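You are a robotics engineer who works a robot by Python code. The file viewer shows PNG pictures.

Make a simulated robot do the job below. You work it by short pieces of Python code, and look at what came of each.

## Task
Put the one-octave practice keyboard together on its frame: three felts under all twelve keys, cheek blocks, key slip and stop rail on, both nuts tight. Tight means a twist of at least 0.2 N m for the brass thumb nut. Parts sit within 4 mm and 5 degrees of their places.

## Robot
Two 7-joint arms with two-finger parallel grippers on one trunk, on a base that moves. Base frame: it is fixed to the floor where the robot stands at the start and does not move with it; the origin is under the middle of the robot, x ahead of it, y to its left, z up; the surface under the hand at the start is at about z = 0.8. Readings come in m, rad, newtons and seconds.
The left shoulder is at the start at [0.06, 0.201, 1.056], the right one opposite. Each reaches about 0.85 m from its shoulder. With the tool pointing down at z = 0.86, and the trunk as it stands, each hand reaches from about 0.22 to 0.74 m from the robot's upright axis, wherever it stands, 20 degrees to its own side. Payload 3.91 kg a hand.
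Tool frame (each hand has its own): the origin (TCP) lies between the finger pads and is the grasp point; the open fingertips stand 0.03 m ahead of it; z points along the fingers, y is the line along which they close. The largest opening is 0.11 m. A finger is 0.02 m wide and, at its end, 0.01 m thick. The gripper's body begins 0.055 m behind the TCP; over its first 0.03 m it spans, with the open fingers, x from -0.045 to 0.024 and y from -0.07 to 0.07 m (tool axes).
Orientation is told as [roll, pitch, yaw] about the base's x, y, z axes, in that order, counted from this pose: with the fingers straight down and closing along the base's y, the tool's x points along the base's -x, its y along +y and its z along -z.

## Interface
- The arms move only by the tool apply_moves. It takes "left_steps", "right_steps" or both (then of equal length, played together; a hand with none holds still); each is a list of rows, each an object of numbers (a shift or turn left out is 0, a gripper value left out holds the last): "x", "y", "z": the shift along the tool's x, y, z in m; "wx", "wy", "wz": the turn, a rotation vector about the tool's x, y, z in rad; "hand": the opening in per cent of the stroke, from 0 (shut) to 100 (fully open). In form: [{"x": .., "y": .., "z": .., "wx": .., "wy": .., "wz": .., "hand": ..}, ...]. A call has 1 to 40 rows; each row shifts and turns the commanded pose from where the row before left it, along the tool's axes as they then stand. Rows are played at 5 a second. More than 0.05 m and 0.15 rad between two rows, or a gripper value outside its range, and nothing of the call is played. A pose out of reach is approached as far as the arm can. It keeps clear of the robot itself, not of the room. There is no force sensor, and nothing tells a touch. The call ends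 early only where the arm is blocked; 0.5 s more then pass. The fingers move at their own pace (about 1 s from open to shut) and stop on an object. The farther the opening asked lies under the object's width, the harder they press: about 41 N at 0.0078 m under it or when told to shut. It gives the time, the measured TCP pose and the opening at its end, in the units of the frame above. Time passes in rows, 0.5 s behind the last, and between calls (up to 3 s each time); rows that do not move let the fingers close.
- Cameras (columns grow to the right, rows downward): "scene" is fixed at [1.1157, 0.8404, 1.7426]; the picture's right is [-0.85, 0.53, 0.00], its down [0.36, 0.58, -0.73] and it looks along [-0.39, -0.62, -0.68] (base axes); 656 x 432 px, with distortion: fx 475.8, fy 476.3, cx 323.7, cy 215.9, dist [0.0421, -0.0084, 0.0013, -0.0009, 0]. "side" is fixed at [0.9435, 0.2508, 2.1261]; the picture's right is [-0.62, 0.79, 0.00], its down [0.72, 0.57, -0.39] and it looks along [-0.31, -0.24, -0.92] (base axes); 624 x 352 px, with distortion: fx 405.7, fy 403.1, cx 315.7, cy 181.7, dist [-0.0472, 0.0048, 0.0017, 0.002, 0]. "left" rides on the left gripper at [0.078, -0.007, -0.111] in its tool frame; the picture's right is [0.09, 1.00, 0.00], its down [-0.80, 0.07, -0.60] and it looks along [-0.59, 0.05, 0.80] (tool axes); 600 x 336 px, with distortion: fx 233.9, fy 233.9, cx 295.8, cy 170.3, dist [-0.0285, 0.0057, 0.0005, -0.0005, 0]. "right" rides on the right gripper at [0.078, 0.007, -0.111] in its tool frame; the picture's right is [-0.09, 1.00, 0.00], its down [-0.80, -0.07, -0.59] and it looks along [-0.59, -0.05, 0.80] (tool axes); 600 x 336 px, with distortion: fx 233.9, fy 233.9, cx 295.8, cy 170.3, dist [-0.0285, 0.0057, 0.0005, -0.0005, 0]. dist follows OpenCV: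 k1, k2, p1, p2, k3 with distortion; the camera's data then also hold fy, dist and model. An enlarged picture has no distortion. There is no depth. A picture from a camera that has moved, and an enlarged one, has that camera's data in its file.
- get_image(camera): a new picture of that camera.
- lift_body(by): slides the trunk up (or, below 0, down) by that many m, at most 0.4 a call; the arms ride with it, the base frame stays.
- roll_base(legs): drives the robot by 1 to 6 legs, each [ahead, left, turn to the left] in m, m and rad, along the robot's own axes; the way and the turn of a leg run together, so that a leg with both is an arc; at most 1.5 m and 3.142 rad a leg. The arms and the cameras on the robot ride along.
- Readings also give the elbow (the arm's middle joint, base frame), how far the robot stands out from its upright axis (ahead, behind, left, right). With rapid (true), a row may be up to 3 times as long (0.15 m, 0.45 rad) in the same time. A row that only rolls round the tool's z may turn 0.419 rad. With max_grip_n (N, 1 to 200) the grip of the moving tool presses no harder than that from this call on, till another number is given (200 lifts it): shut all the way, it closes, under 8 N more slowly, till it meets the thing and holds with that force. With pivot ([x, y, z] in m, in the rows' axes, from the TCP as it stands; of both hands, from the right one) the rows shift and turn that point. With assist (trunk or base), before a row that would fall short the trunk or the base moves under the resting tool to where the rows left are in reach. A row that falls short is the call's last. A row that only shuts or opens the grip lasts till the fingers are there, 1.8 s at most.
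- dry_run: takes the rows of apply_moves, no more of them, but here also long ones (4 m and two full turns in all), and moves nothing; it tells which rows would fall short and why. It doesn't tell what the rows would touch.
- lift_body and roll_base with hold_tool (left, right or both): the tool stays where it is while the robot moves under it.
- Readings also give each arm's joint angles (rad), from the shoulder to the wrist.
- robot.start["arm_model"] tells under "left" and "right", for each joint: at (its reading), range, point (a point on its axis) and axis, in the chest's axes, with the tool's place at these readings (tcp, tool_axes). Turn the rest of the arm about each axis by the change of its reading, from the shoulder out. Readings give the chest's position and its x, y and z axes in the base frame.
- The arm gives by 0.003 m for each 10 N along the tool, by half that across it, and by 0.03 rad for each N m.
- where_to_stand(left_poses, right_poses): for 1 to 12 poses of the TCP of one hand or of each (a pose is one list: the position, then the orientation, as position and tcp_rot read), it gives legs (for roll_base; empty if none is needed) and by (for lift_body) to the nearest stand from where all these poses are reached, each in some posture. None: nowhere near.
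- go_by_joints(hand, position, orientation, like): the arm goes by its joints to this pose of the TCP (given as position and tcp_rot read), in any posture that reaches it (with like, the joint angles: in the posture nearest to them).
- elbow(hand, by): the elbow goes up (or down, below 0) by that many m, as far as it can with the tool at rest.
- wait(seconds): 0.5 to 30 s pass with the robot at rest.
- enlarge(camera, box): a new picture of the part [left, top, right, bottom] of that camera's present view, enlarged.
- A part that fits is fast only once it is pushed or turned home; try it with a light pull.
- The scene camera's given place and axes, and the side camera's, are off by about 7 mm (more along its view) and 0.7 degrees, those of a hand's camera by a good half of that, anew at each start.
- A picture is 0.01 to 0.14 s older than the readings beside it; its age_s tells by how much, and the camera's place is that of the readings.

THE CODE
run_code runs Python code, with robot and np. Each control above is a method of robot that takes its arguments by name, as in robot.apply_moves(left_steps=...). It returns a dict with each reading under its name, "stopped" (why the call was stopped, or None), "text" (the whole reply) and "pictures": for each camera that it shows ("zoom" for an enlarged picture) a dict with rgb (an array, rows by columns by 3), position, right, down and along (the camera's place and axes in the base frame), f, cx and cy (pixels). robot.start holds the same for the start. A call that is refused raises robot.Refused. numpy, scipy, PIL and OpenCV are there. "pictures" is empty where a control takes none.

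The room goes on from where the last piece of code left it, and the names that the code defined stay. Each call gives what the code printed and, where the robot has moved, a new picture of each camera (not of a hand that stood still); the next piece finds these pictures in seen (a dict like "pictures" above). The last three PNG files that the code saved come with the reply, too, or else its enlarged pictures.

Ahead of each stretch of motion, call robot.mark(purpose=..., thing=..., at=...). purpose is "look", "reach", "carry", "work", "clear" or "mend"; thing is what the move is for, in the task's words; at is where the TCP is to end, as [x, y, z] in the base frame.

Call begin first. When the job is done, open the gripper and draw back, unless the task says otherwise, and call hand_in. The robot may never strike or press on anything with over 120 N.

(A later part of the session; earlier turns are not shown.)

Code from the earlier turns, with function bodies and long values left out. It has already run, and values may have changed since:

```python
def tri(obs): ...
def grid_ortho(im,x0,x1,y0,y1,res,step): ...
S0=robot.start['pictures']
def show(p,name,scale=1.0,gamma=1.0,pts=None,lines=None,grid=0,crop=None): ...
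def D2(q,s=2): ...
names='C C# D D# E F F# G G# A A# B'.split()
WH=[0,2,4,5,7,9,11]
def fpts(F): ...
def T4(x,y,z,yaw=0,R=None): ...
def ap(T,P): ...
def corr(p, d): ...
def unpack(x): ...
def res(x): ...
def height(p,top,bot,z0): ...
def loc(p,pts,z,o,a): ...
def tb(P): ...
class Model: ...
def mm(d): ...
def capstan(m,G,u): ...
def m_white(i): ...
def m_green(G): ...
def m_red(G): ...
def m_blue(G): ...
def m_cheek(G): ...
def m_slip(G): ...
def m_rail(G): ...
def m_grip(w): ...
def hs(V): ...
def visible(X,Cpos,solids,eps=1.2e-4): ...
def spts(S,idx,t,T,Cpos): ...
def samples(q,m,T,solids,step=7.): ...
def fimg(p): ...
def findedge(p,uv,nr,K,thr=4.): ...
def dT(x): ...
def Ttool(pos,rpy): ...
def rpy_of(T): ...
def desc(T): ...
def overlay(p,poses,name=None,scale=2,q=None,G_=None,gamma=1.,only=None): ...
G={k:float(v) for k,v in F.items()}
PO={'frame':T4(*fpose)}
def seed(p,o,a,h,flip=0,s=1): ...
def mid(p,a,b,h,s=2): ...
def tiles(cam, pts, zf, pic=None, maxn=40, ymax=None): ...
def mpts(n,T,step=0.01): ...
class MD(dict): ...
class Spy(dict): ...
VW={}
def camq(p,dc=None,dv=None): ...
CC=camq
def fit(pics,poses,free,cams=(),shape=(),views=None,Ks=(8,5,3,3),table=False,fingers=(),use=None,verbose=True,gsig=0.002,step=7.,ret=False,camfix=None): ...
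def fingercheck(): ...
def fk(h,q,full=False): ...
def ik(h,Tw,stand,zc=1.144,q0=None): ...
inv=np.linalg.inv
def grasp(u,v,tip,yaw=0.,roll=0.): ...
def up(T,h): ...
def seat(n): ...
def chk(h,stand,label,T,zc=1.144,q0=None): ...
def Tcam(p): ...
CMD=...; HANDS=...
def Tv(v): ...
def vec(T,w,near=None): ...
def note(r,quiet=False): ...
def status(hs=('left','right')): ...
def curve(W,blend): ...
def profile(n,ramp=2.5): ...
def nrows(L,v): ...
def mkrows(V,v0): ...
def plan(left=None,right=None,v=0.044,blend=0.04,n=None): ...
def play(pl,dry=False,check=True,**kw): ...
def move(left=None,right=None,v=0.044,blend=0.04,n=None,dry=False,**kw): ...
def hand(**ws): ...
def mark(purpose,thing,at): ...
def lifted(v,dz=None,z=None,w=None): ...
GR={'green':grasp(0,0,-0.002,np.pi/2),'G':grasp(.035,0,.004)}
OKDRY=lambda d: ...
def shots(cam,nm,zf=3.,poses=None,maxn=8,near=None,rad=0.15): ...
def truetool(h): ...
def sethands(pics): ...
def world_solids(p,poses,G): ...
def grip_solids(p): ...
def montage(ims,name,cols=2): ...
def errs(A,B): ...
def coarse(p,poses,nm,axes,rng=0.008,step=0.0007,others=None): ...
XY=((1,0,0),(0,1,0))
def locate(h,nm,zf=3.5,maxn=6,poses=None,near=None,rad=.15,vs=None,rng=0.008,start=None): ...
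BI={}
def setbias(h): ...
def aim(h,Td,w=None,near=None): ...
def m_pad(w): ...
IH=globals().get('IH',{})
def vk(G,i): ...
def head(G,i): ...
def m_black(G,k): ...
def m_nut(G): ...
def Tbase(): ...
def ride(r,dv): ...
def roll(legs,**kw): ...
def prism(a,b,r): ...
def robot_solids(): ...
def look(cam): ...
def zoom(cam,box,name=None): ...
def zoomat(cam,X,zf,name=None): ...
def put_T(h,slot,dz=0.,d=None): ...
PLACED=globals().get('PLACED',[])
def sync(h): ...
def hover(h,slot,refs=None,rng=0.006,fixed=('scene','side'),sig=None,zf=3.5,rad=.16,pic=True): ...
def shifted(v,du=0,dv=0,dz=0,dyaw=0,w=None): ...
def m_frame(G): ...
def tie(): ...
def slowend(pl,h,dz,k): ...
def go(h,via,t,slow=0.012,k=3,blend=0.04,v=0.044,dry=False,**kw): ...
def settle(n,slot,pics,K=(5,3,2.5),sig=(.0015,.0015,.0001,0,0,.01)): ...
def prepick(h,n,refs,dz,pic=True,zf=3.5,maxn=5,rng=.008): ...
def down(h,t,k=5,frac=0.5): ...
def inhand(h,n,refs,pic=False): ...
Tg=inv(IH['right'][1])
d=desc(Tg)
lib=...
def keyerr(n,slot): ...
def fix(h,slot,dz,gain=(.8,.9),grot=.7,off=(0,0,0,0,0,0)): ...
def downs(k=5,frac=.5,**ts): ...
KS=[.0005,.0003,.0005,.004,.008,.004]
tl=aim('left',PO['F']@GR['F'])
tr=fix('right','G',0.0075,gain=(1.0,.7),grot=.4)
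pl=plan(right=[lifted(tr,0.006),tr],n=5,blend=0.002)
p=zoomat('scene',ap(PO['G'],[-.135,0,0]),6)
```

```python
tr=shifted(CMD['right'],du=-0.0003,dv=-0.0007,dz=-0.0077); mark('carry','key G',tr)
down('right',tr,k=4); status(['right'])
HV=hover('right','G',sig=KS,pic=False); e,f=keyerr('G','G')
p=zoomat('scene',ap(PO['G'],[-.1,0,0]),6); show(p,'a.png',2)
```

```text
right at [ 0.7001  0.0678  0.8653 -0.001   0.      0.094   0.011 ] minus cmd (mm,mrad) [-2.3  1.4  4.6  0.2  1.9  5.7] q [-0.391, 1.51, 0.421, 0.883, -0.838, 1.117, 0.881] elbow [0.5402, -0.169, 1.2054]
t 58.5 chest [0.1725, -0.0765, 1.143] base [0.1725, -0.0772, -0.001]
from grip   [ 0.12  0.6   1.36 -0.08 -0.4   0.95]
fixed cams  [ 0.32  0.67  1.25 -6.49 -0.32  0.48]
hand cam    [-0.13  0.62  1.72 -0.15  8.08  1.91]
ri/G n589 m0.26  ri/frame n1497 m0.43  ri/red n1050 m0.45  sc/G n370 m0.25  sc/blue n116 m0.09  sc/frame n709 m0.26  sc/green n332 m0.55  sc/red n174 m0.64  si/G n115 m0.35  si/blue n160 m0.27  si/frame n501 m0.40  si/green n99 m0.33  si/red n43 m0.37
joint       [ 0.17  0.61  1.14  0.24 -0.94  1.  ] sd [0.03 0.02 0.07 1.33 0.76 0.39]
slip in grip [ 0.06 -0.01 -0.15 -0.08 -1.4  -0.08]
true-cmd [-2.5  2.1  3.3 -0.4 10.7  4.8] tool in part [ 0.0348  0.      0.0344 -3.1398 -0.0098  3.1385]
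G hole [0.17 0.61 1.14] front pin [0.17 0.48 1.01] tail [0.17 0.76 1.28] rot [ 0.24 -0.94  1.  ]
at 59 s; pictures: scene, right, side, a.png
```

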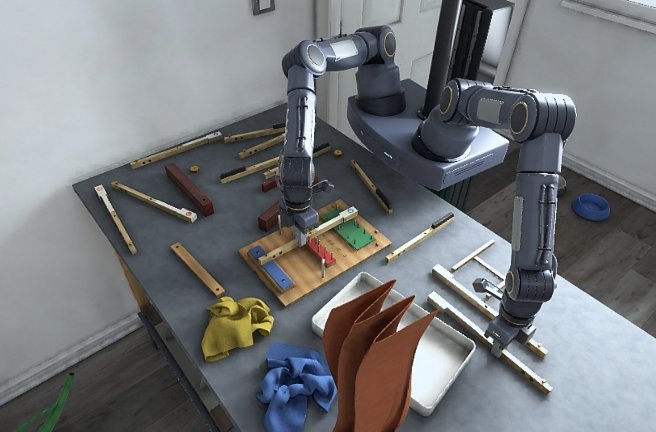

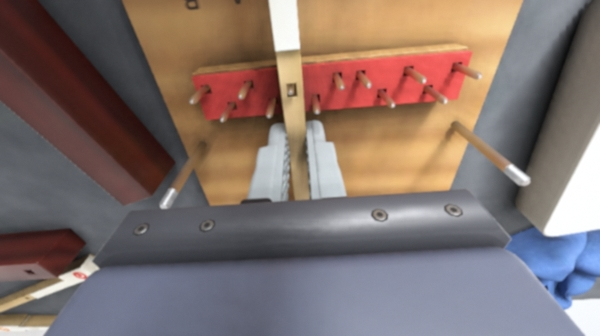

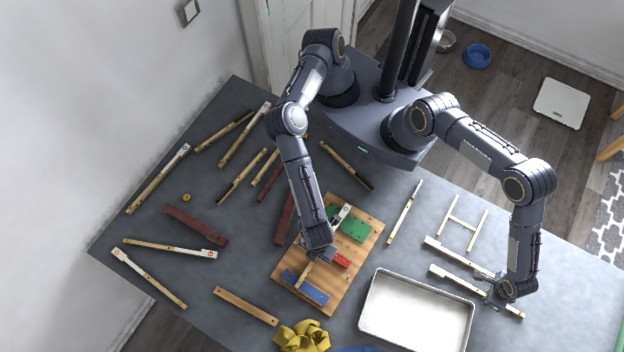

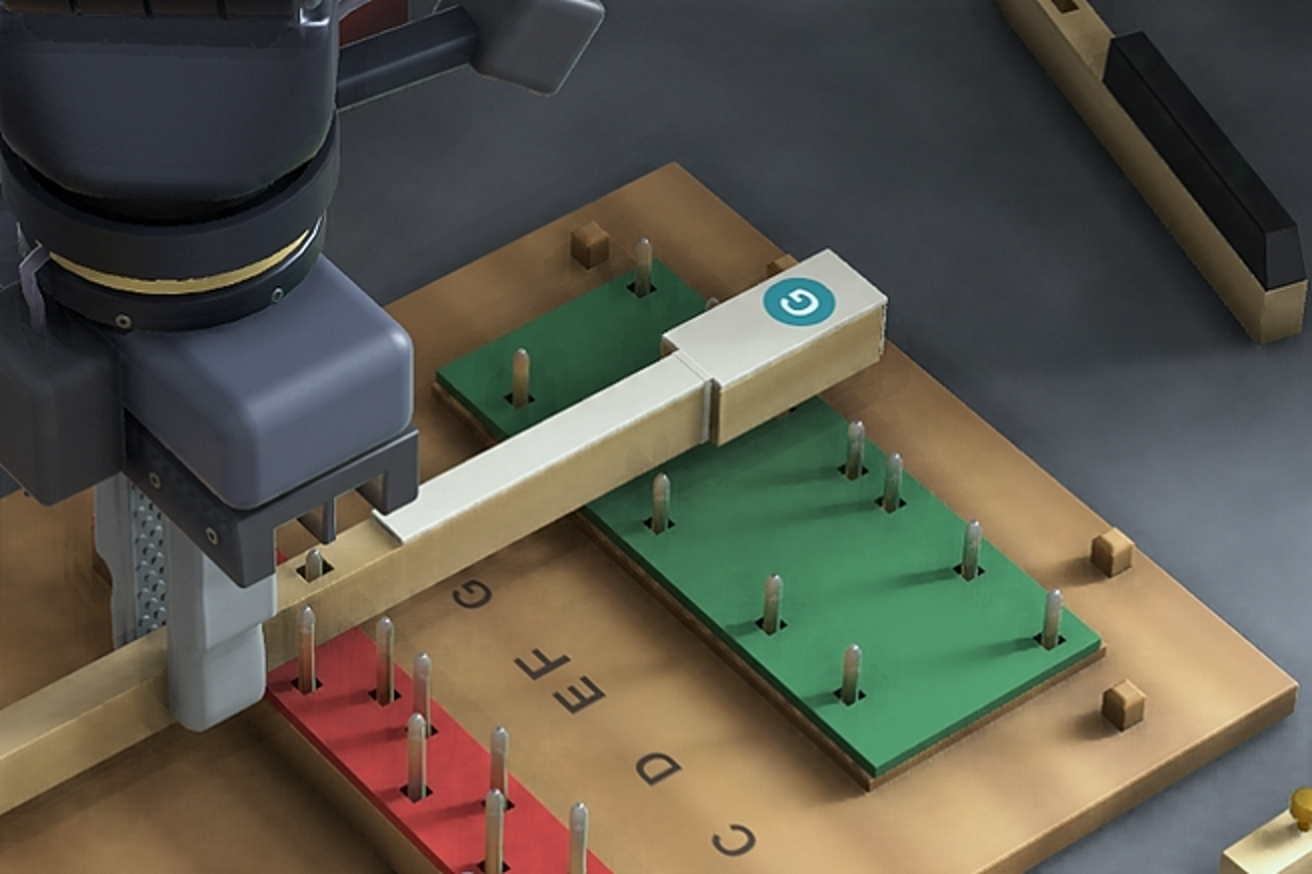

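```python
lib=r'''
VP=[.003]*3+[.001]*3
def released(h,slot,w,pic=True):
    n=IH[h][0]; mark('clear',slot if slot not in names else 'key '+slot,CMD[h]); hand(**{h:w}); IH.pop(h)
    S=PO['frame']@seat(slot); e=errs(PO[n],S)*1e-3; PO[n]=S@dT(np.r_[e[:2],0,0,0,e[5]])
    T=locate(h,['frame']+PLACED,zf=3,maxn=4,near=HANDS[h][0][:3,3],rad=.16)
    T2=shots(h,[n],4.5,maxn=2)+shots('scene',[n],6,maxn=2)+shots('side',[n],6,maxn=2)
    fit(T2,PO,{n:[.001,.0006,.0007,.01,.01,.005]},Ks=(4,3,2),use=[n]); PLACED.append(n); SLOT[n]=slot
    keyerr(n,slot) if slot in names else print(n,'lies at',errs(PO[n],S))
    if pic: montage([overlay(p,PO,scale=1.1) for p in T2],'c.png')
def inhand(h,n,refs,pic=False,centre=True):
    b=look(h); VW[b['view']]=np.zeros(6); nm=refs+[n]
    Tt=b['hands'][h][0].copy(); Tt[:3,3]=CMD[h][:3]+BI[h][:3]; D=inv(Tt)@PO[n]; g=ap(D,ap(GR[n],[0,0,0.03])); PO[n]=Tt@T4(0,-g[1],0)@D
    VW[b['view']][:3]=Tt[:3,3]-b['hands'][h][0][:3,3]
    d=coarse(b,PO,nm,XY,0.003,0.0005); VW[b['view']][:3]-=d
    fr={n:[.001,.001,.0001,.002,.002,.02]}
    fit([b],PO,fr,views=VP,Ks=(2.5,2,1.5),step=4,use=nm,verbose=False)
    T=(shots(h,refs,3.,maxn=3) if refs else [])+shots(h,[n],4.5,maxn=3); o=fit(T,PO,fr,views=VP,Ks=(5,3,2.5),use=nm)
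    IH[h]=(n,inv(truetool(h))@PO[n]); setbias(h)
    print(h,n,'grip',HANDS[h][1],'tool vs planned grasp',errs(truetool(h),PO[n]@GR[n]),'true-cmd',np.round(BI[h]*1000,1))
    if pic: montage([overlay(p,PO,scale=1) for p in T],'c.png')
    return T
def square(h):
    "flat pads leave no roll between a stick and the tool"
    n,D=IH[h]; e=errs(inv(D),GR[n])*1e-3; tip=ap(inv(D),[0,0,.03]); e[3]=0; T=GR[n]@dT(e); T[:3,3]+=tip-ap(T,[0,0,.03]); IH[h]=(n,inv(T))
SLOT=globals().get('SLOT',{})
'''
open('lib18.py','w').write(lib); exec(lib)
s=open('lib15.py').read().replace('views=VS','views=VP'); open('lib15.py','w').write(s); exec(s)
released('right','G',0.020)
inhand('left','F',['E']); square('left'); print(desc(inv(IH['left'][1])))
```

```text
ri/frame n838 m0.44  ri/red n467 m0.67
right view [-2.55  1.12 -0.12 -1.18  5.03  2.89] sd [0.03 0.02 0.05 0.46 0.89 0.21] true-cmd [-2.18  1.31  2.66 -1.7  10.2   4.5 ]
ri/G n345 m0.49  sc/G n373 m0.31  si/G n115 m0.23
G hole [0.35 0.58 0.94] front pin [0.35 0.41 0.94] tail [0.35 0.77 0.94] rot [0.53 0.02 1.27]
le/E n367 m0.33  le/F n360 m0.42
left F grip 0.0114 tool vs planned grasp [ 0.39  0.08  0.7   8.77 -6.37 -0.24] true-cmd [-1.4 -1.   2.   1.5 -5.   5.7]
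[ 0.0346 -0.0002  0.0343 -3.1416  0.0064 -3.1414]
at 60 s; pictures: scene, right, side, c.png
```

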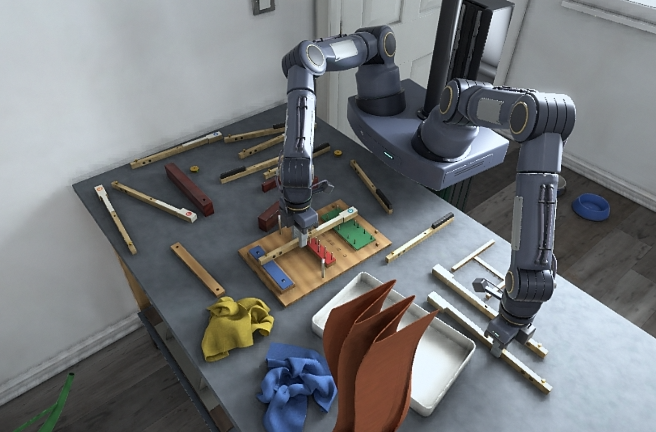

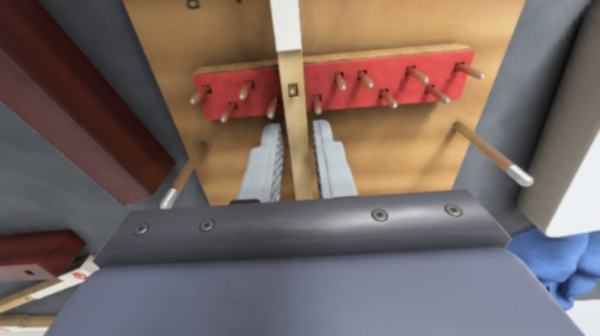

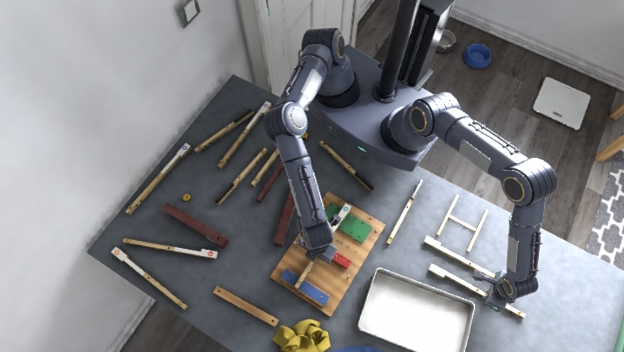

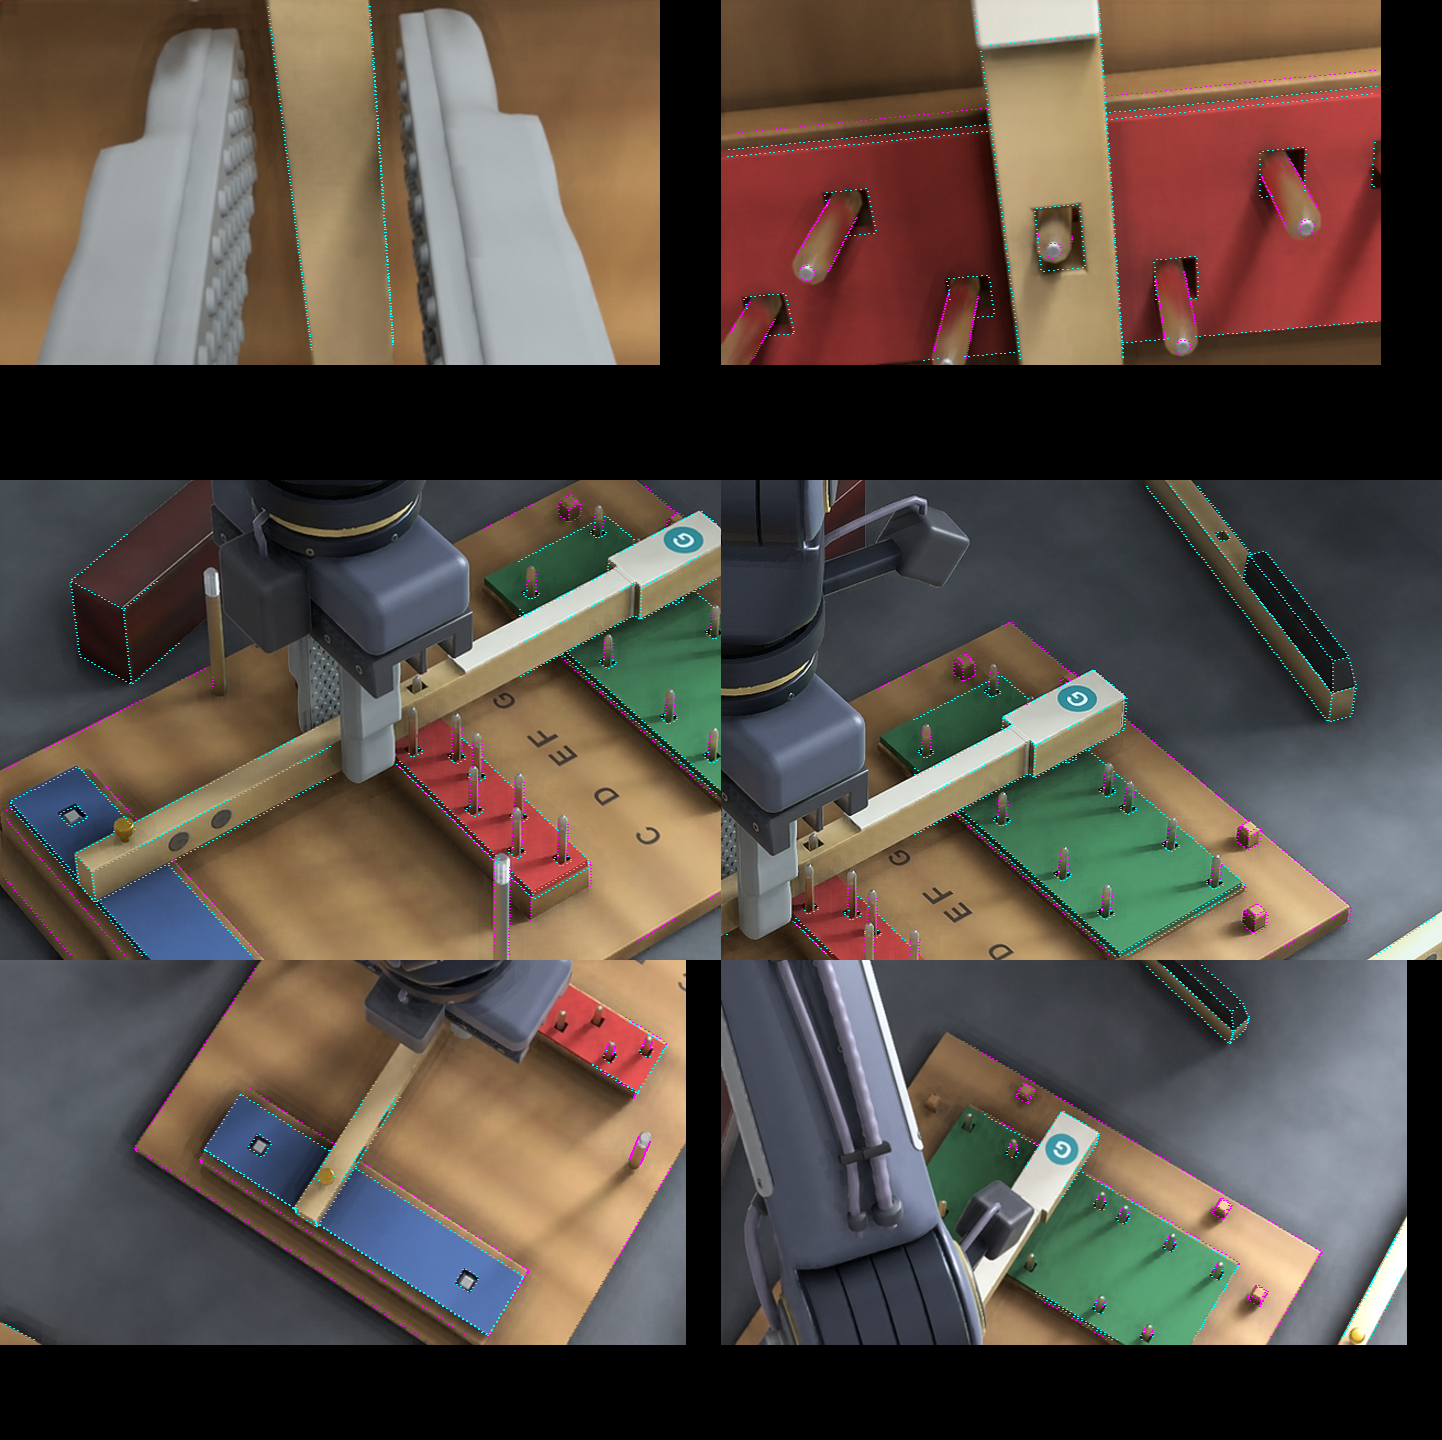

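```python
_seat=seat
def seat(n):
    T=_seat(n)
    return up(T,0.0009) if n in names else T
BI['left']=np.array([0.8,0.8,2.0,-3,-3,4])*1e-3
tl=aim('left',put_T('left','F',0.031,[0,0.0002,0,0,0,0])); tr=np.array([0.55,-0.33,0.96,0,0,-0.3,0.026]); print(tl)
pl=plan(left=[lifted(CMD['left'],z=0.945),lifted(tl,z=0.945),lifted(tl,0.012)],right=[lifted(CMD['right'],z=0.955),tr],blend={'left':0.04,'right':0.03})
pl=slowend(pl,'left',0.012,3)
mark('carry','key F',tl); play(pl); status()
HV=hover('left','F',sig=KS); keyerr('F','F')
```

```text
[ 0.6963  0.0936  0.8926  0.003  -0.0034  0.0914  0.    ]
left at [ 0.6984  0.094   0.8945  0.005  -0.003   0.094   0.0114] minus cmd (mm,mrad) [2.1 0.4 1.9 2.  0.4 2.6] q [0.086, 0.958, 0.171, 1.531, -0.723, 0.803, 0.656] elbow [0.5065, 0.2123, 1.3184]
right at [ 0.5499 -0.3306  0.9625  0.      0.006  -0.29    0.0265] minus cmd (mm,mrad) [-0.1 -0.6  2.5  0.   6.  10. ] q [0.422, 0.489, 0.361, 2.105, -0.833, 0.726, 0.866] elbow [0.377, -0.4437, 1.402]
t 65.2 chest [0.1718, -0.0791, 1.1437] base [0.1725, -0.0772, -0.001]
from grip   [ 0.26  0.66 31.16  5.83 10.17 -1.45]
fixed cams  [-0.    0.75 32.37 -0.76  4.46 -1.73]
hand cam    [ 0.49  0.46 30.46 -2.49  9.35 -0.94]
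le/F n732 m0.36  le/G n763 m0.46  le/frame n1483 m0.32  le/red n1075 m0.40  sc/F n330 m0.81  sc/G n135 m0.31  sc/blue n88 m0.09  sc/frame n618 m0.26  sc/green n300 m0.46  sc/red n148 m0.62  si/F n79 m0.38  si/G n76 m0.40  si/blue n156 m0.28  si/frame n250 m0.71
joint       [ 0.21  0.42 31.15 -2.75 10.66 -1.06] sd [0.04 0.03 0.11 1.42 1.09 0.39]
slip in grip [-0.05 -0.22 -0.01 -8.37 -0.86  0.14]
true-cmd [1.4 1.1 1.8 2.6 8.5 2.8] tool in part [ 0.0347 -0.0003  0.0343  3.1332  0.0055 -3.1415]
F hole [ 0.21  0.42 31.15] front pin [ 0.22  0.57 32.62] tail [ 0.2   0.26 29.56] rot [-2.75 10.66 -1.06]
at 65 s; pictures: scene, right, left, side, a.png, b.png
```

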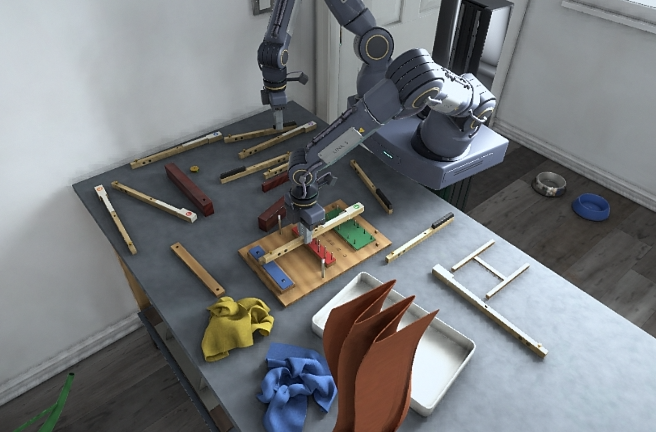

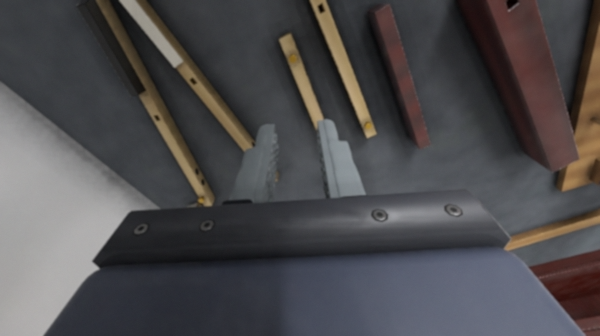

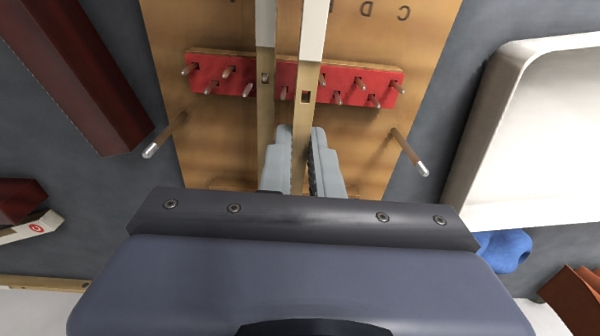

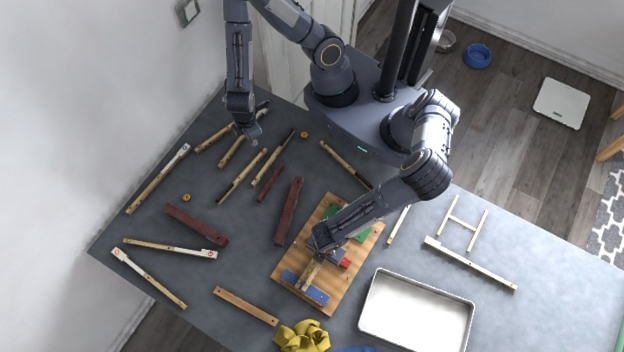

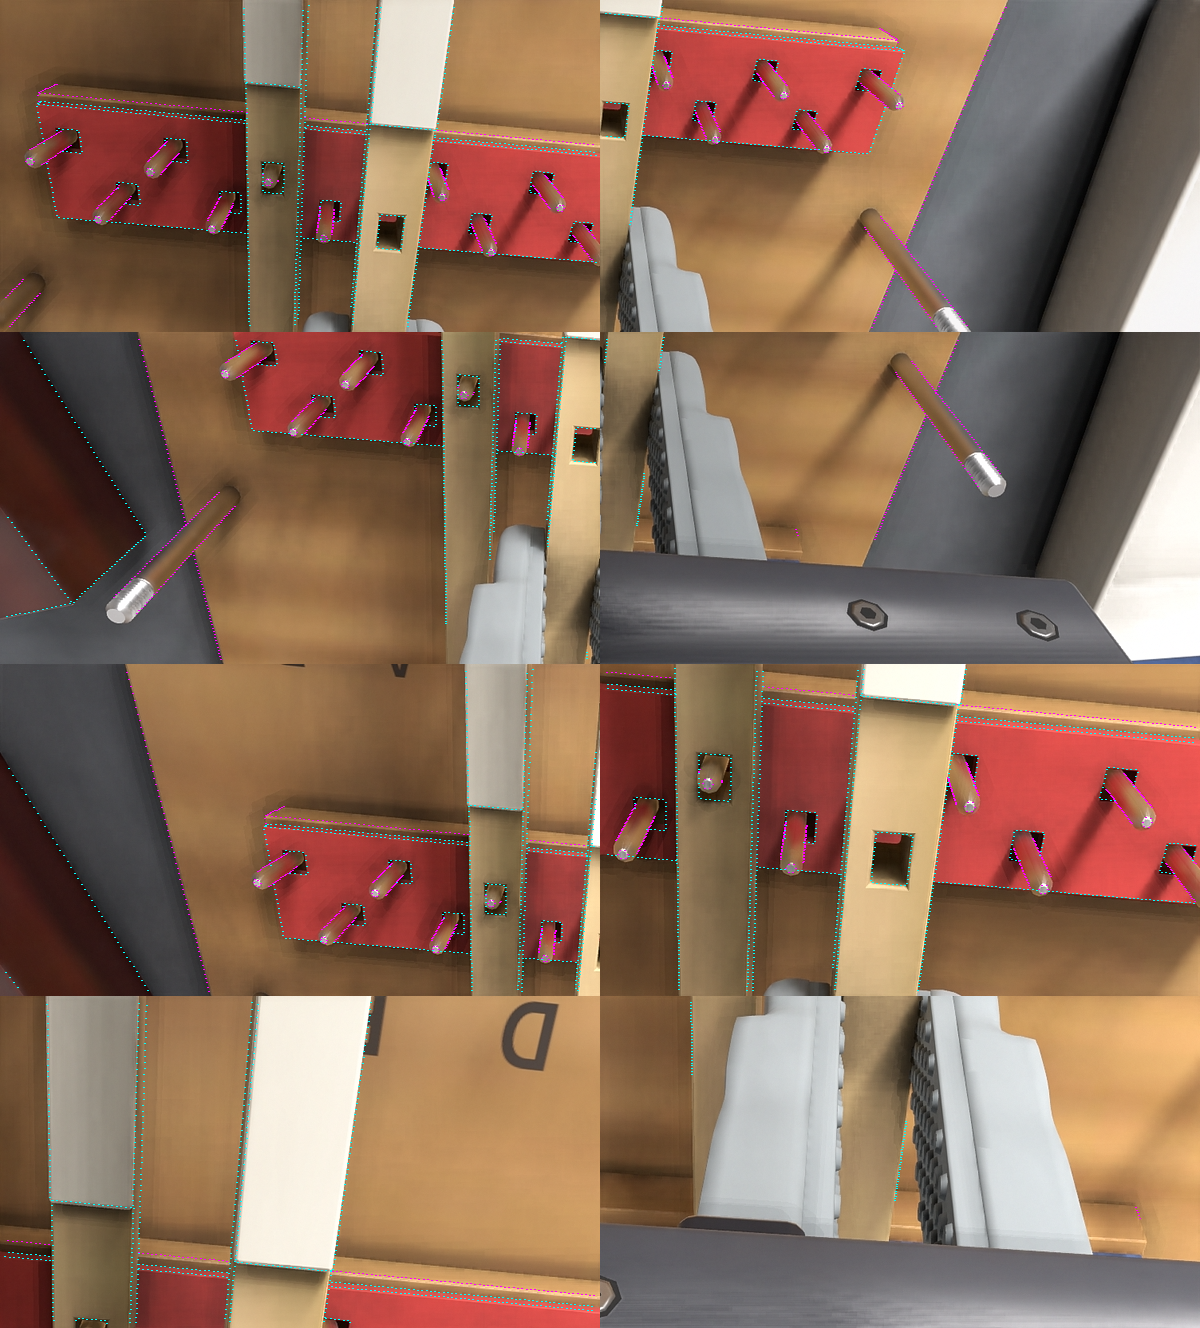

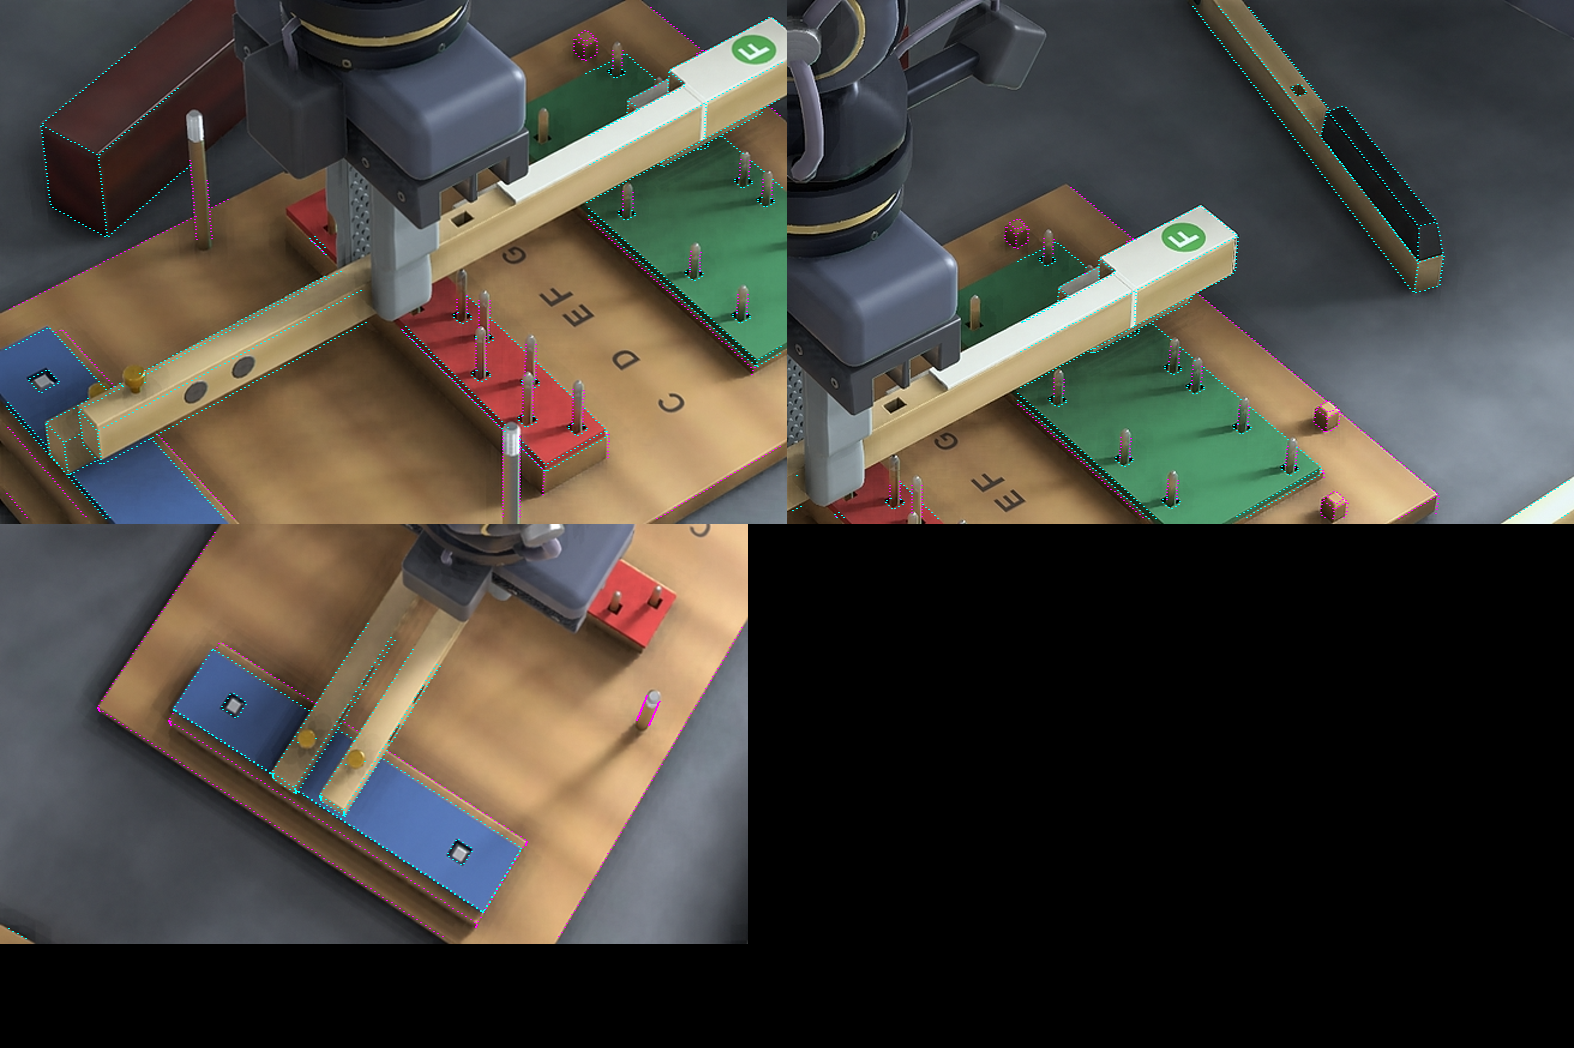

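```python
s=open('lib11.py').read()
a=s.index("    if Tf_:\n"); b=s.index("    print('joint")
s=s[:a]+"""    if Tf_:
        Q=dict(PO); fit(Tf_,Q,{n:sig},Ks=(5,3,2),use=[n],verbose=False); print('fixed cams ',errs(Q[n],S)); PO[n]=Q[n]
    wk=['wk'+n] if 'wk'+n in G else []; w0=[G[k] for k in wk]
    o=fit(Tr+Th+Tf_,PO,{n:sig},views=VS,Ks=(5,3,2.5),use=refs+[n],shape=wk,gsig=.0002); e=errs(PO[n],S)
    for k,w in zip(wk,w0): print('width seen %.2f'%(G[k]*1000)); G[k]=w
"""+s[b:]
open('lib11.py','w').write(s); exec(s)
HV=hover('left','F',sig=[.0007,.0004,.001,.004,.008,.004],pic=False); keyerr('F','F')
t=fix('left','F',0.015,gain=(.7,.7),grot=.6,off=(0,.0002,0,0,0,0)); mark('carry','key F',t)
down('left',t,k=5,frac=.3); status(['left'])
HV=hover('left','F',sig=KS,pic=False); keyerr('F','F')
p=zoomat('scene',ap(PO['F'],[-.1,0,0]),6); show(p,'a.png',2)
```

```text
from grip   [ 0.21  0.43 31.13 -1.96  9.71 -1.32]
fixed cams  [ 0.04  0.73 32.45 -7.21  4.17 -1.72]
le/F n832 m0.32  le/G n805 m0.46  le/frame n1570 m0.32  le/red n1185 m0.40  sc/F n365 m0.36  sc/G n134 m0.31  sc/blue n89 m0.10  sc/frame n618 m0.25  sc/green n300 m0.47  sc/red n148 m0.62  si/F n77 m0.50  si/G n75 m0.38  si/blue n156 m0.28  si/frame n250 m0.71
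width seen 11.79
joint       [-0.07  0.75 32.23 16.89  5.11 -1.79] sd [0.03 0.04 0.07 1.94 0.71 0.37]
slip in grip [-0.29  0.3   1.12 19.95 -5.56 -0.38]
true-cmd [1.4 1.1 1.7 2.3 8.5 2.5] tool in part [ 0.0352  0.0001  0.033  -3.13   -0.0001 -3.1411]
F hole [-0.07  0.75 32.23] front pin [-0.07  0.99 32.94] tail [-0.07  0.48 31.46] rot [16.89  5.11 -1.79]
left at [ 0.698   0.0952  0.8758 -0.001  -0.007   0.095   0.0114] minus cmd (mm,mrad) [ 1.7  1.6  0.3  6.1 -0.6  2.5] q [0.11, 1.0, 0.183, 1.529, -0.77, 0.766, 0.686] elbow [0.5123, 0.2145, 1.3047]
t 66.5 chest [0.1731, -0.0783, 1.1445] base [0.1725, -0.0772, -0.001]
from grip   [-0.45  0.8  13.1  11.26 -1.23 -1.23]
fixed cams  [-0.35  0.72 12.84  4.06  0.32 -1.92]
le/F n713 m0.37  le/G n863 m0.36  le/frame n1627 m0.32  le/red n1095 m0.42  sc/F n372 m0.19  sc/G n190 m0.31  sc/blue n99 m0.20  sc/frame n575 m0.26  sc/green n307 m0.34  sc/red n125 m0.44  si/F n75 m0.34  si/G n76 m0.40  si/blue n156 m0.34  si/frame n252 m0.39
width seen 11.92
joint       [-0.33  0.43 12.65 -8.01 -0.35 -1.32] sd [0.03 0.03 0.06 1.62 0.72 0.38]
slip in grip [  0.13  -0.35  -0.42 -19.33  -1.11  -0.13]
true-cmd [ 0.9  1.3 -0.2  6.9  7.2  2. ] tool in part [ 0.0351 -0.0002  0.0334  3.1338 -0.0011 -3.141 ]
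F hole [-0.33  0.43 12.65] front pin [-0.33  0.61 12.61] tail [-0.33  0.23 12.71] rot [-8.01 -0.35 -1.32]
at 67 s; pictures: scene, left, side, a.png
```

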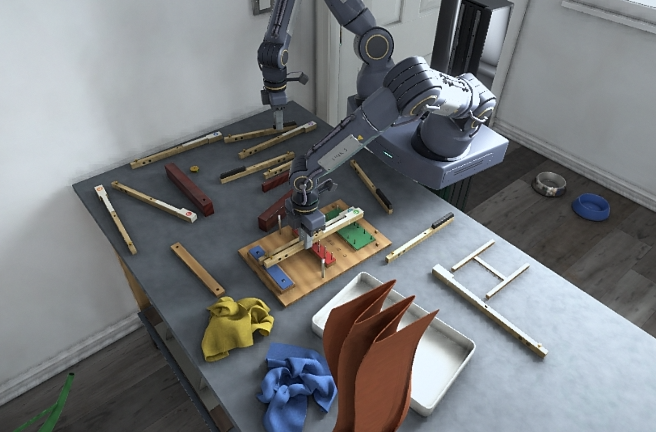

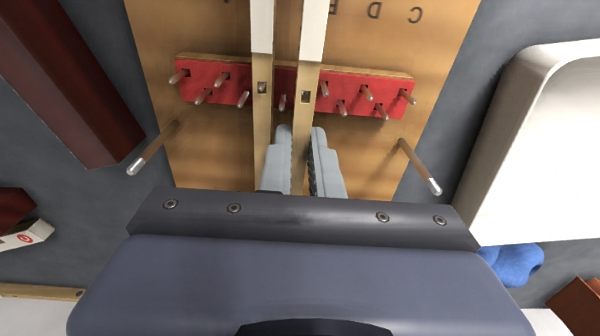

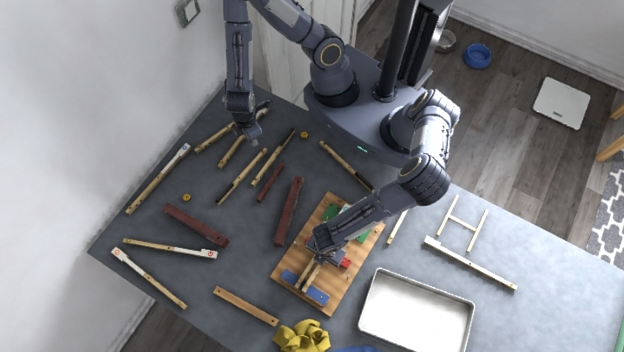

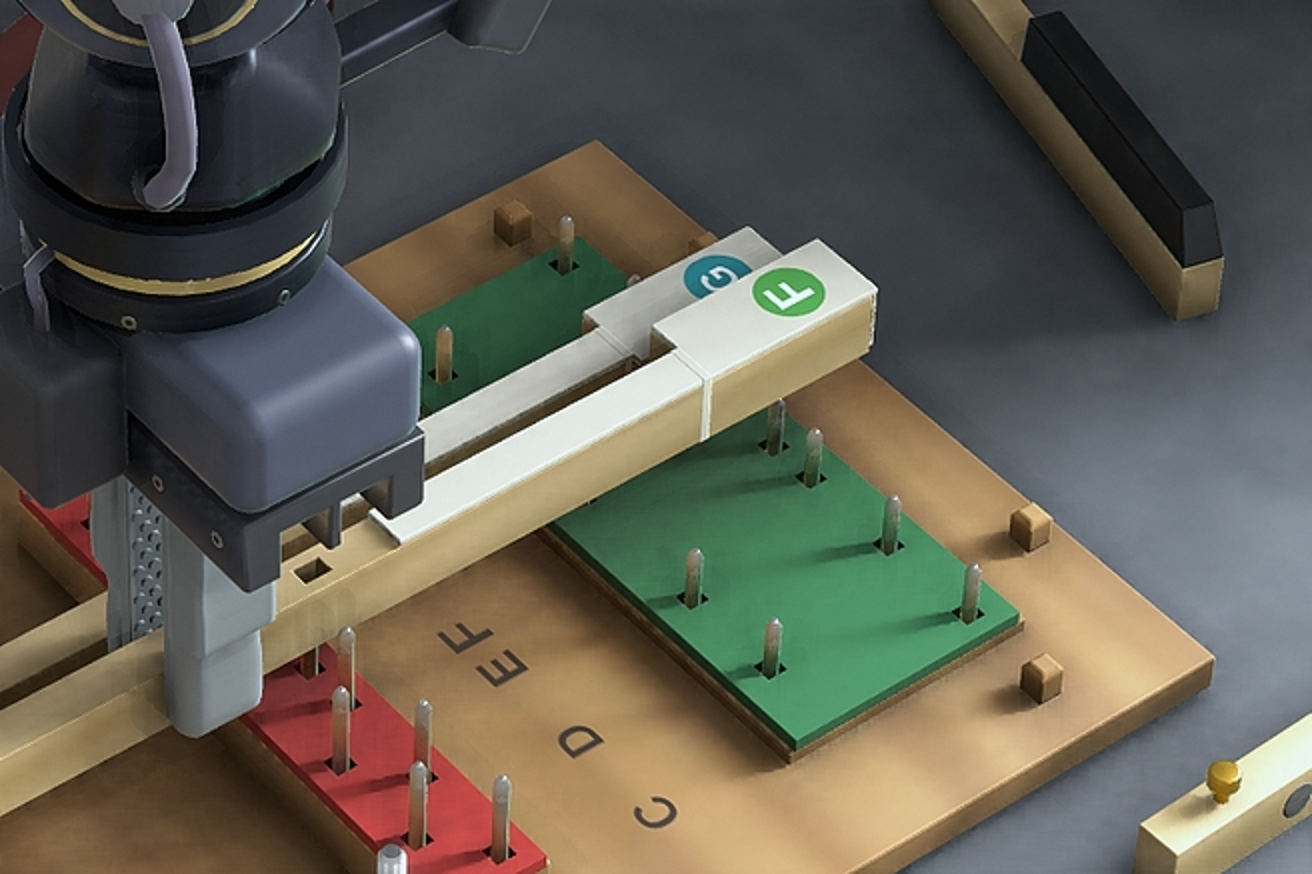

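```python
KS=[.0005,.0003,.0008,.0003,.008,.004]
def khover(h,slot,pic=False):
    square(h); r=hover(h,slot,sig=KS,pic=pic); return keyerr(IH[h][0],slot)
t=shifted(CMD['left'],du=0.0,dv=-0.0004,dz=-0.0128); mark('carry','key F',t)
down('left',t,k=5); status(['left'])
e,f=khover('left','F'); assert e[2]<1.6 and f[2]<1.8
released('left','F',0.017)
```

```text
left at [ 0.6994  0.0932  0.864   0.001  -0.009   0.095   0.0114] minus cmd (mm,mrad) [ 3.1  0.   1.3  8.1 -2.6  2.5] q [0.108, 1.03, 0.171, 1.517, -0.778, 0.747, 0.693] elbow [0.5157, 0.212, 1.2973]
t 67.8 chest [0.173, -0.0783, 1.1446] base [0.1725, -0.0772, -0.001]
from grip   [ 0.42 -0.35  0.11  0.54 -3.84 -1.55]
fixed cams  [ 0.48 -0.17  0.15  0.51 -0.66 -1.52]
le/F n655 m0.46  le/G n925 m0.33  le/frame n1551 m0.30  le/red n1019 m0.38  sc/F n369 m0.30  sc/G n214 m0.23  sc/blue n113 m0.11  sc/frame n540 m0.26  sc/green n253 m0.44  sc/red n121 m0.60  si/F n78 m0.24  si/G n77 m0.30  si/blue n148 m0.36  si/frame n252 m0.30
width seen 11.98
joint       [ 0.58 -0.28  0.05  0.38 -0.74 -1.18] sd [0.03 0.01 0.07 0.3  0.72 0.38]
slip in grip [ 0.18  0.08 -0.01 -0.68  0.98  0.28]
true-cmd [1.7 0.9 0.1 8.2 5.9 1.9] tool in part [ 0.0349 -0.      0.0334  3.1409 -0.0002 -3.1413]
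F hole [ 0.58 -0.28  0.05] front pin [ 0.58 -0.12 -0.05] tail [ 0.58 -0.45  0.16] rot [ 0.38 -0.74 -1.18]
le/G n284 m2.53  le/frame n1011 m0.56  le/red n627 m0.53
left view [-1.8  -1.18 -0.94 -5.15  2.19 -3.19] sd [0.02 0.02 0.04 0.46 0.85 0.22] true-cmd [ 0.84  1.19 -0.42 -1.33 -3.89 -0.03]
le/F n272 m0.89  sc/F n369 m0.37  si/F n76 m0.39
F hole [ 0.34 -0.04  0.1 ] front pin [0.34 0.2  0.16] tail [ 0.34 -0.3   0.05] rot [ 8.66  0.37 -1.74]
at 69 s; pictures: scene, left, side, c.png
```

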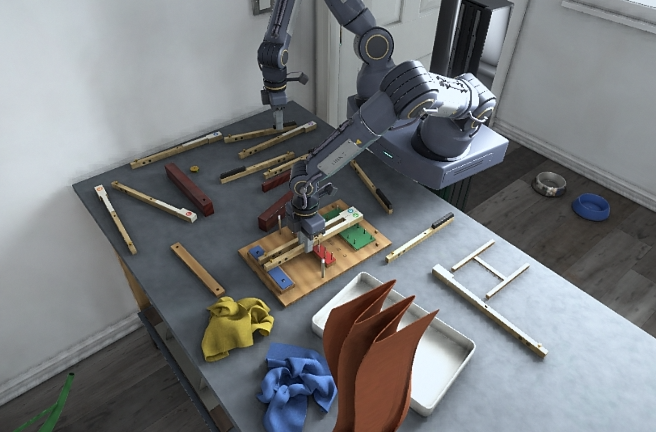

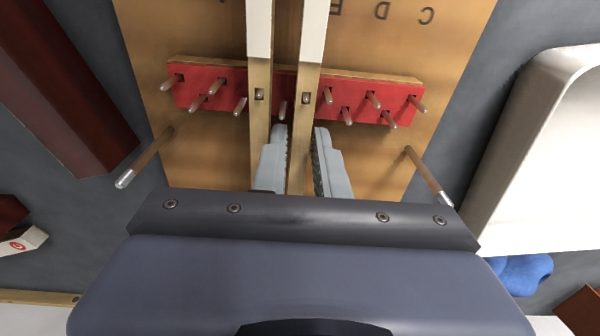

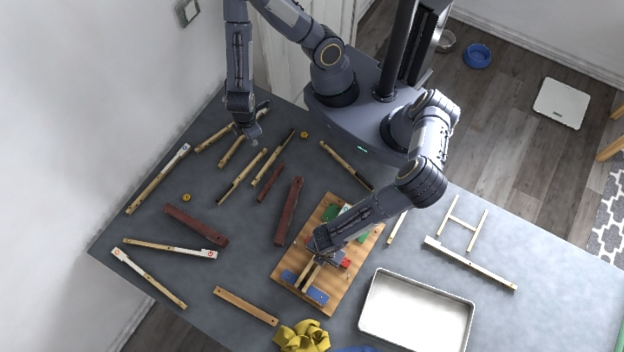

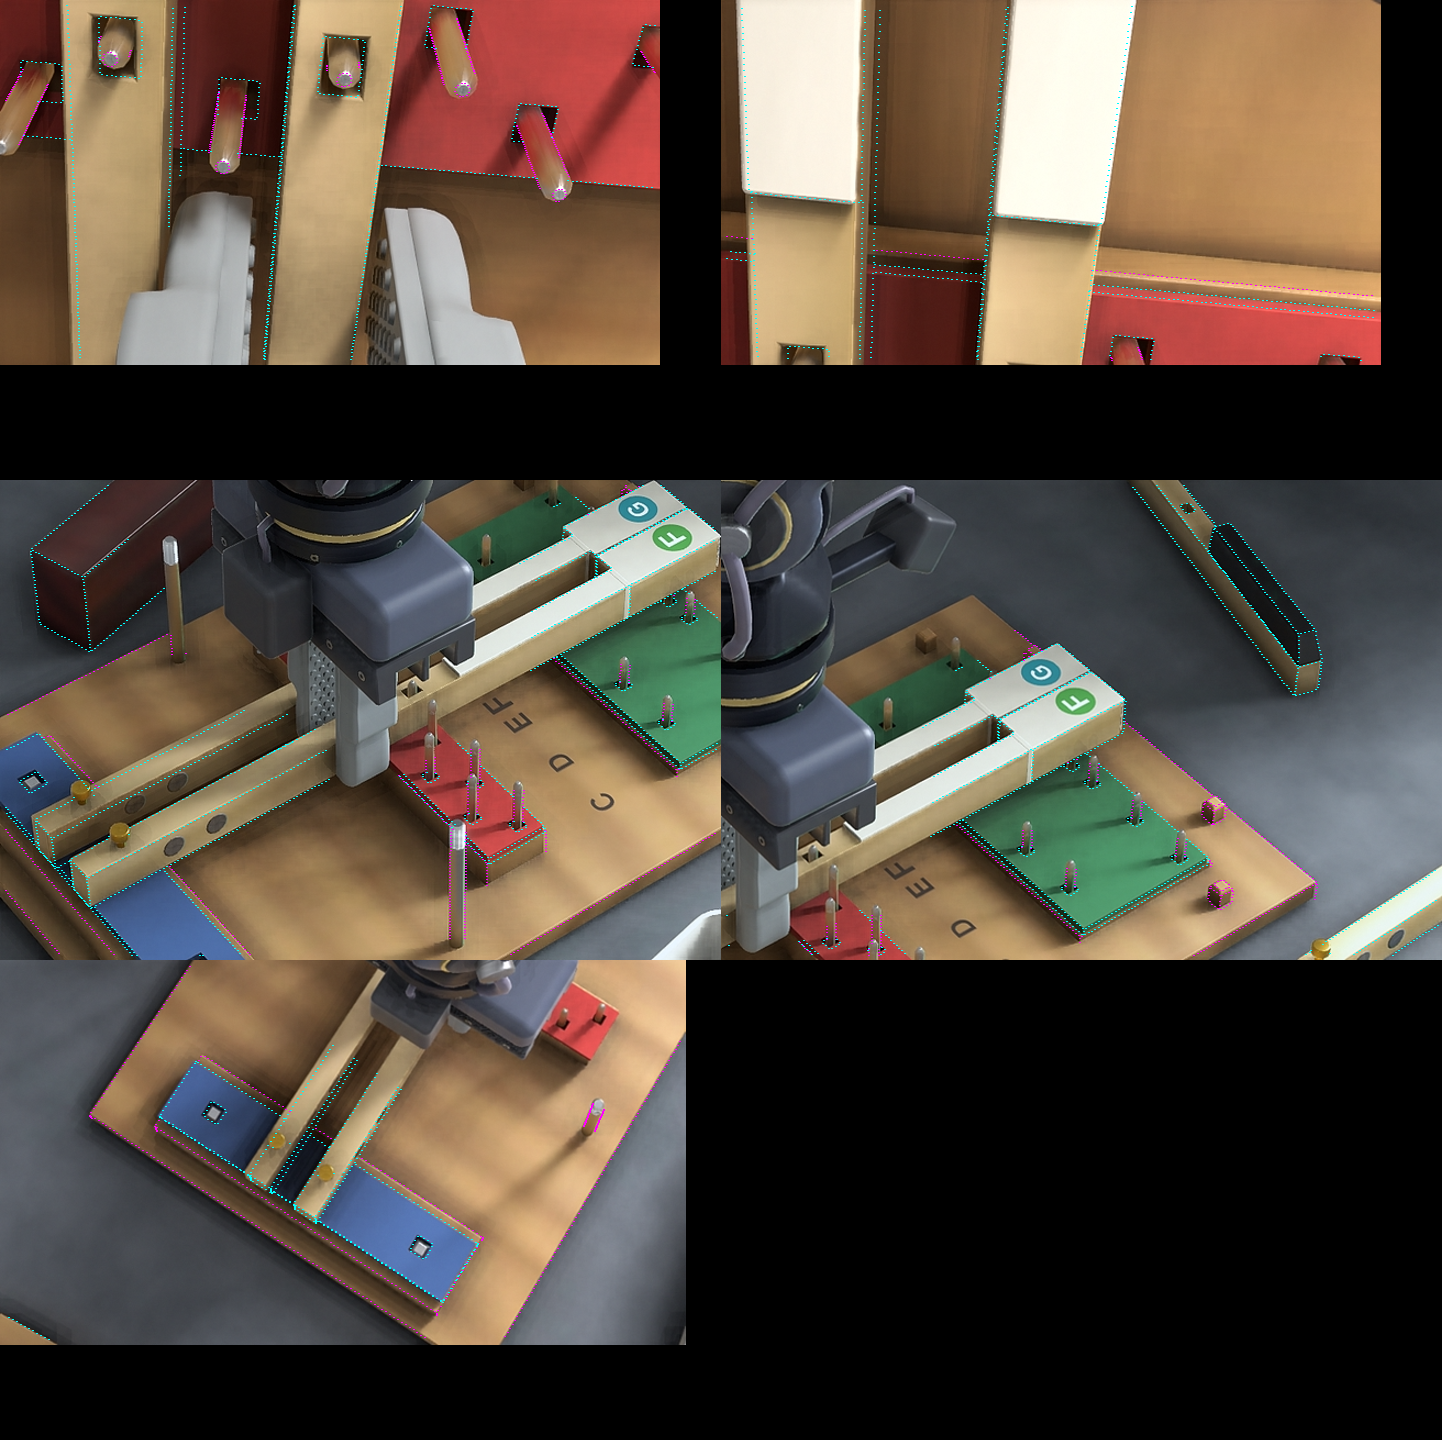

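```python
s=open('lib11.py').read()
s=s.replace("fit(Tr,PO,{},views=VS,Ks=(4,3),use=refs,verbose=False); sync(h)","fit(Tr,PO,loose(),views=VS,Ks=(5,4,3),use=refs,verbose=False); sync(h)").replace("o=fit(Tr+Th+Tf_,PO,{n:sig},","o=fit(Tr+Th+Tf_,PO,dict(loose(),**{n:sig}),")
s+='''
def loose(): return {k:[.0003,.0003,0,0,0,.0015] for k in PLACED if SLOT.get(k) in names}
'''
open('lib11.py','w').write(s); exec(s)
s=open('lib6.py').read().replace("o=fit(T,poses,{},views=vs or VS","o=fit(T,poses,{k:v for k,v in loose().items() if k in nm},views=vs or VS"); open('lib6.py','w').write(s); exec(s)
s=open('lib18.py').read().replace("{n:[.001,.0006,.0007,.01,.01,.005]}","{n:[.001,.0006,.0007,.001,.01,.005]}"); open('lib18.py','w').write(s); exec(s)
def relevel(k):
    S=PO['frame']@seat(SLOT[k]); e=errs(PO[k],S)*1e-3; e[1]-=e[3]*0.0175; e[3]=0; PO[k]=S@dT(e)
relevel('F'); PO['G']=PO['G']@T4(0,-0.0005,0)
T_=locate('left',['frame']+PLACED,zf=3,maxn=4,near=HANDS['left'][0][:3,3],rad=.16); keyerr('G','G'); keyerr('F','F')
GR['E']=grasp(.033,0,.012)
BI['left']=np.array([0,0,2.5,0,-3,5])*1e-3
t=aim('left',up(PO['E']@GR['E'],0.022),0.028); mark('reach','key E',t)
v0=lifted(CMD['left'],z=0.90); 
go('left',[v0,lifted(v0,z=0.94),lifted(t,z=0.93)],t); status(['left'])
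T_=prepick('left','E',[],0.022)
```

```text
le/F n462 m0.46  le/G n404 m0.28  le/frame n1053 m0.31  le/red n675 m0.35
left view [-1.66 -1.38 -0.94 -0.18  7.62 -0.69] sd [0.02 0.02 0.04 0.45 0.86 0.21] true-cmd [ 0.98  0.99 -0.42  4.13  1.05  2.41]
G hole [ 0.51 -0.39  0.04] front pin [ 0.51 -0.05  0.04] tail [ 0.51 -0.76  0.04] rot [ 0.53  0.02 -2.47]
F hole [ 0.33 -0.05  0.1 ] front pin [0.33 0.09 0.15] tail [ 0.33 -0.2   0.04] rot [ 0.    0.37 -1.  ]
left at [ 0.4098  0.5068  0.8632 -0.001   0.006   1.709   0.0282] minus cmd (mm,mrad) [-1.3 -0.1  2.3 -1.   3.   0.5] q [1.072, 0.628, -0.089, 1.698, -0.183, 0.508, 0.721] elbow [0.3231, 0.3787, 1.3401]
t 73.7 chest [0.1729, -0.0788, 1.1462] base [0.1725, -0.0772, -0.001]
le/E n445 m0.31
part moved [0.07 0.   0.   0.   0.   0.68] tool vs wanted [0.22 2.17 1.92 1.84 6.32 3.93] true-cmd [-2.1 -0.5  0.6 -1.9  3.3  1.7]
at 74 s; pictures: scene, left, side, a.png
```

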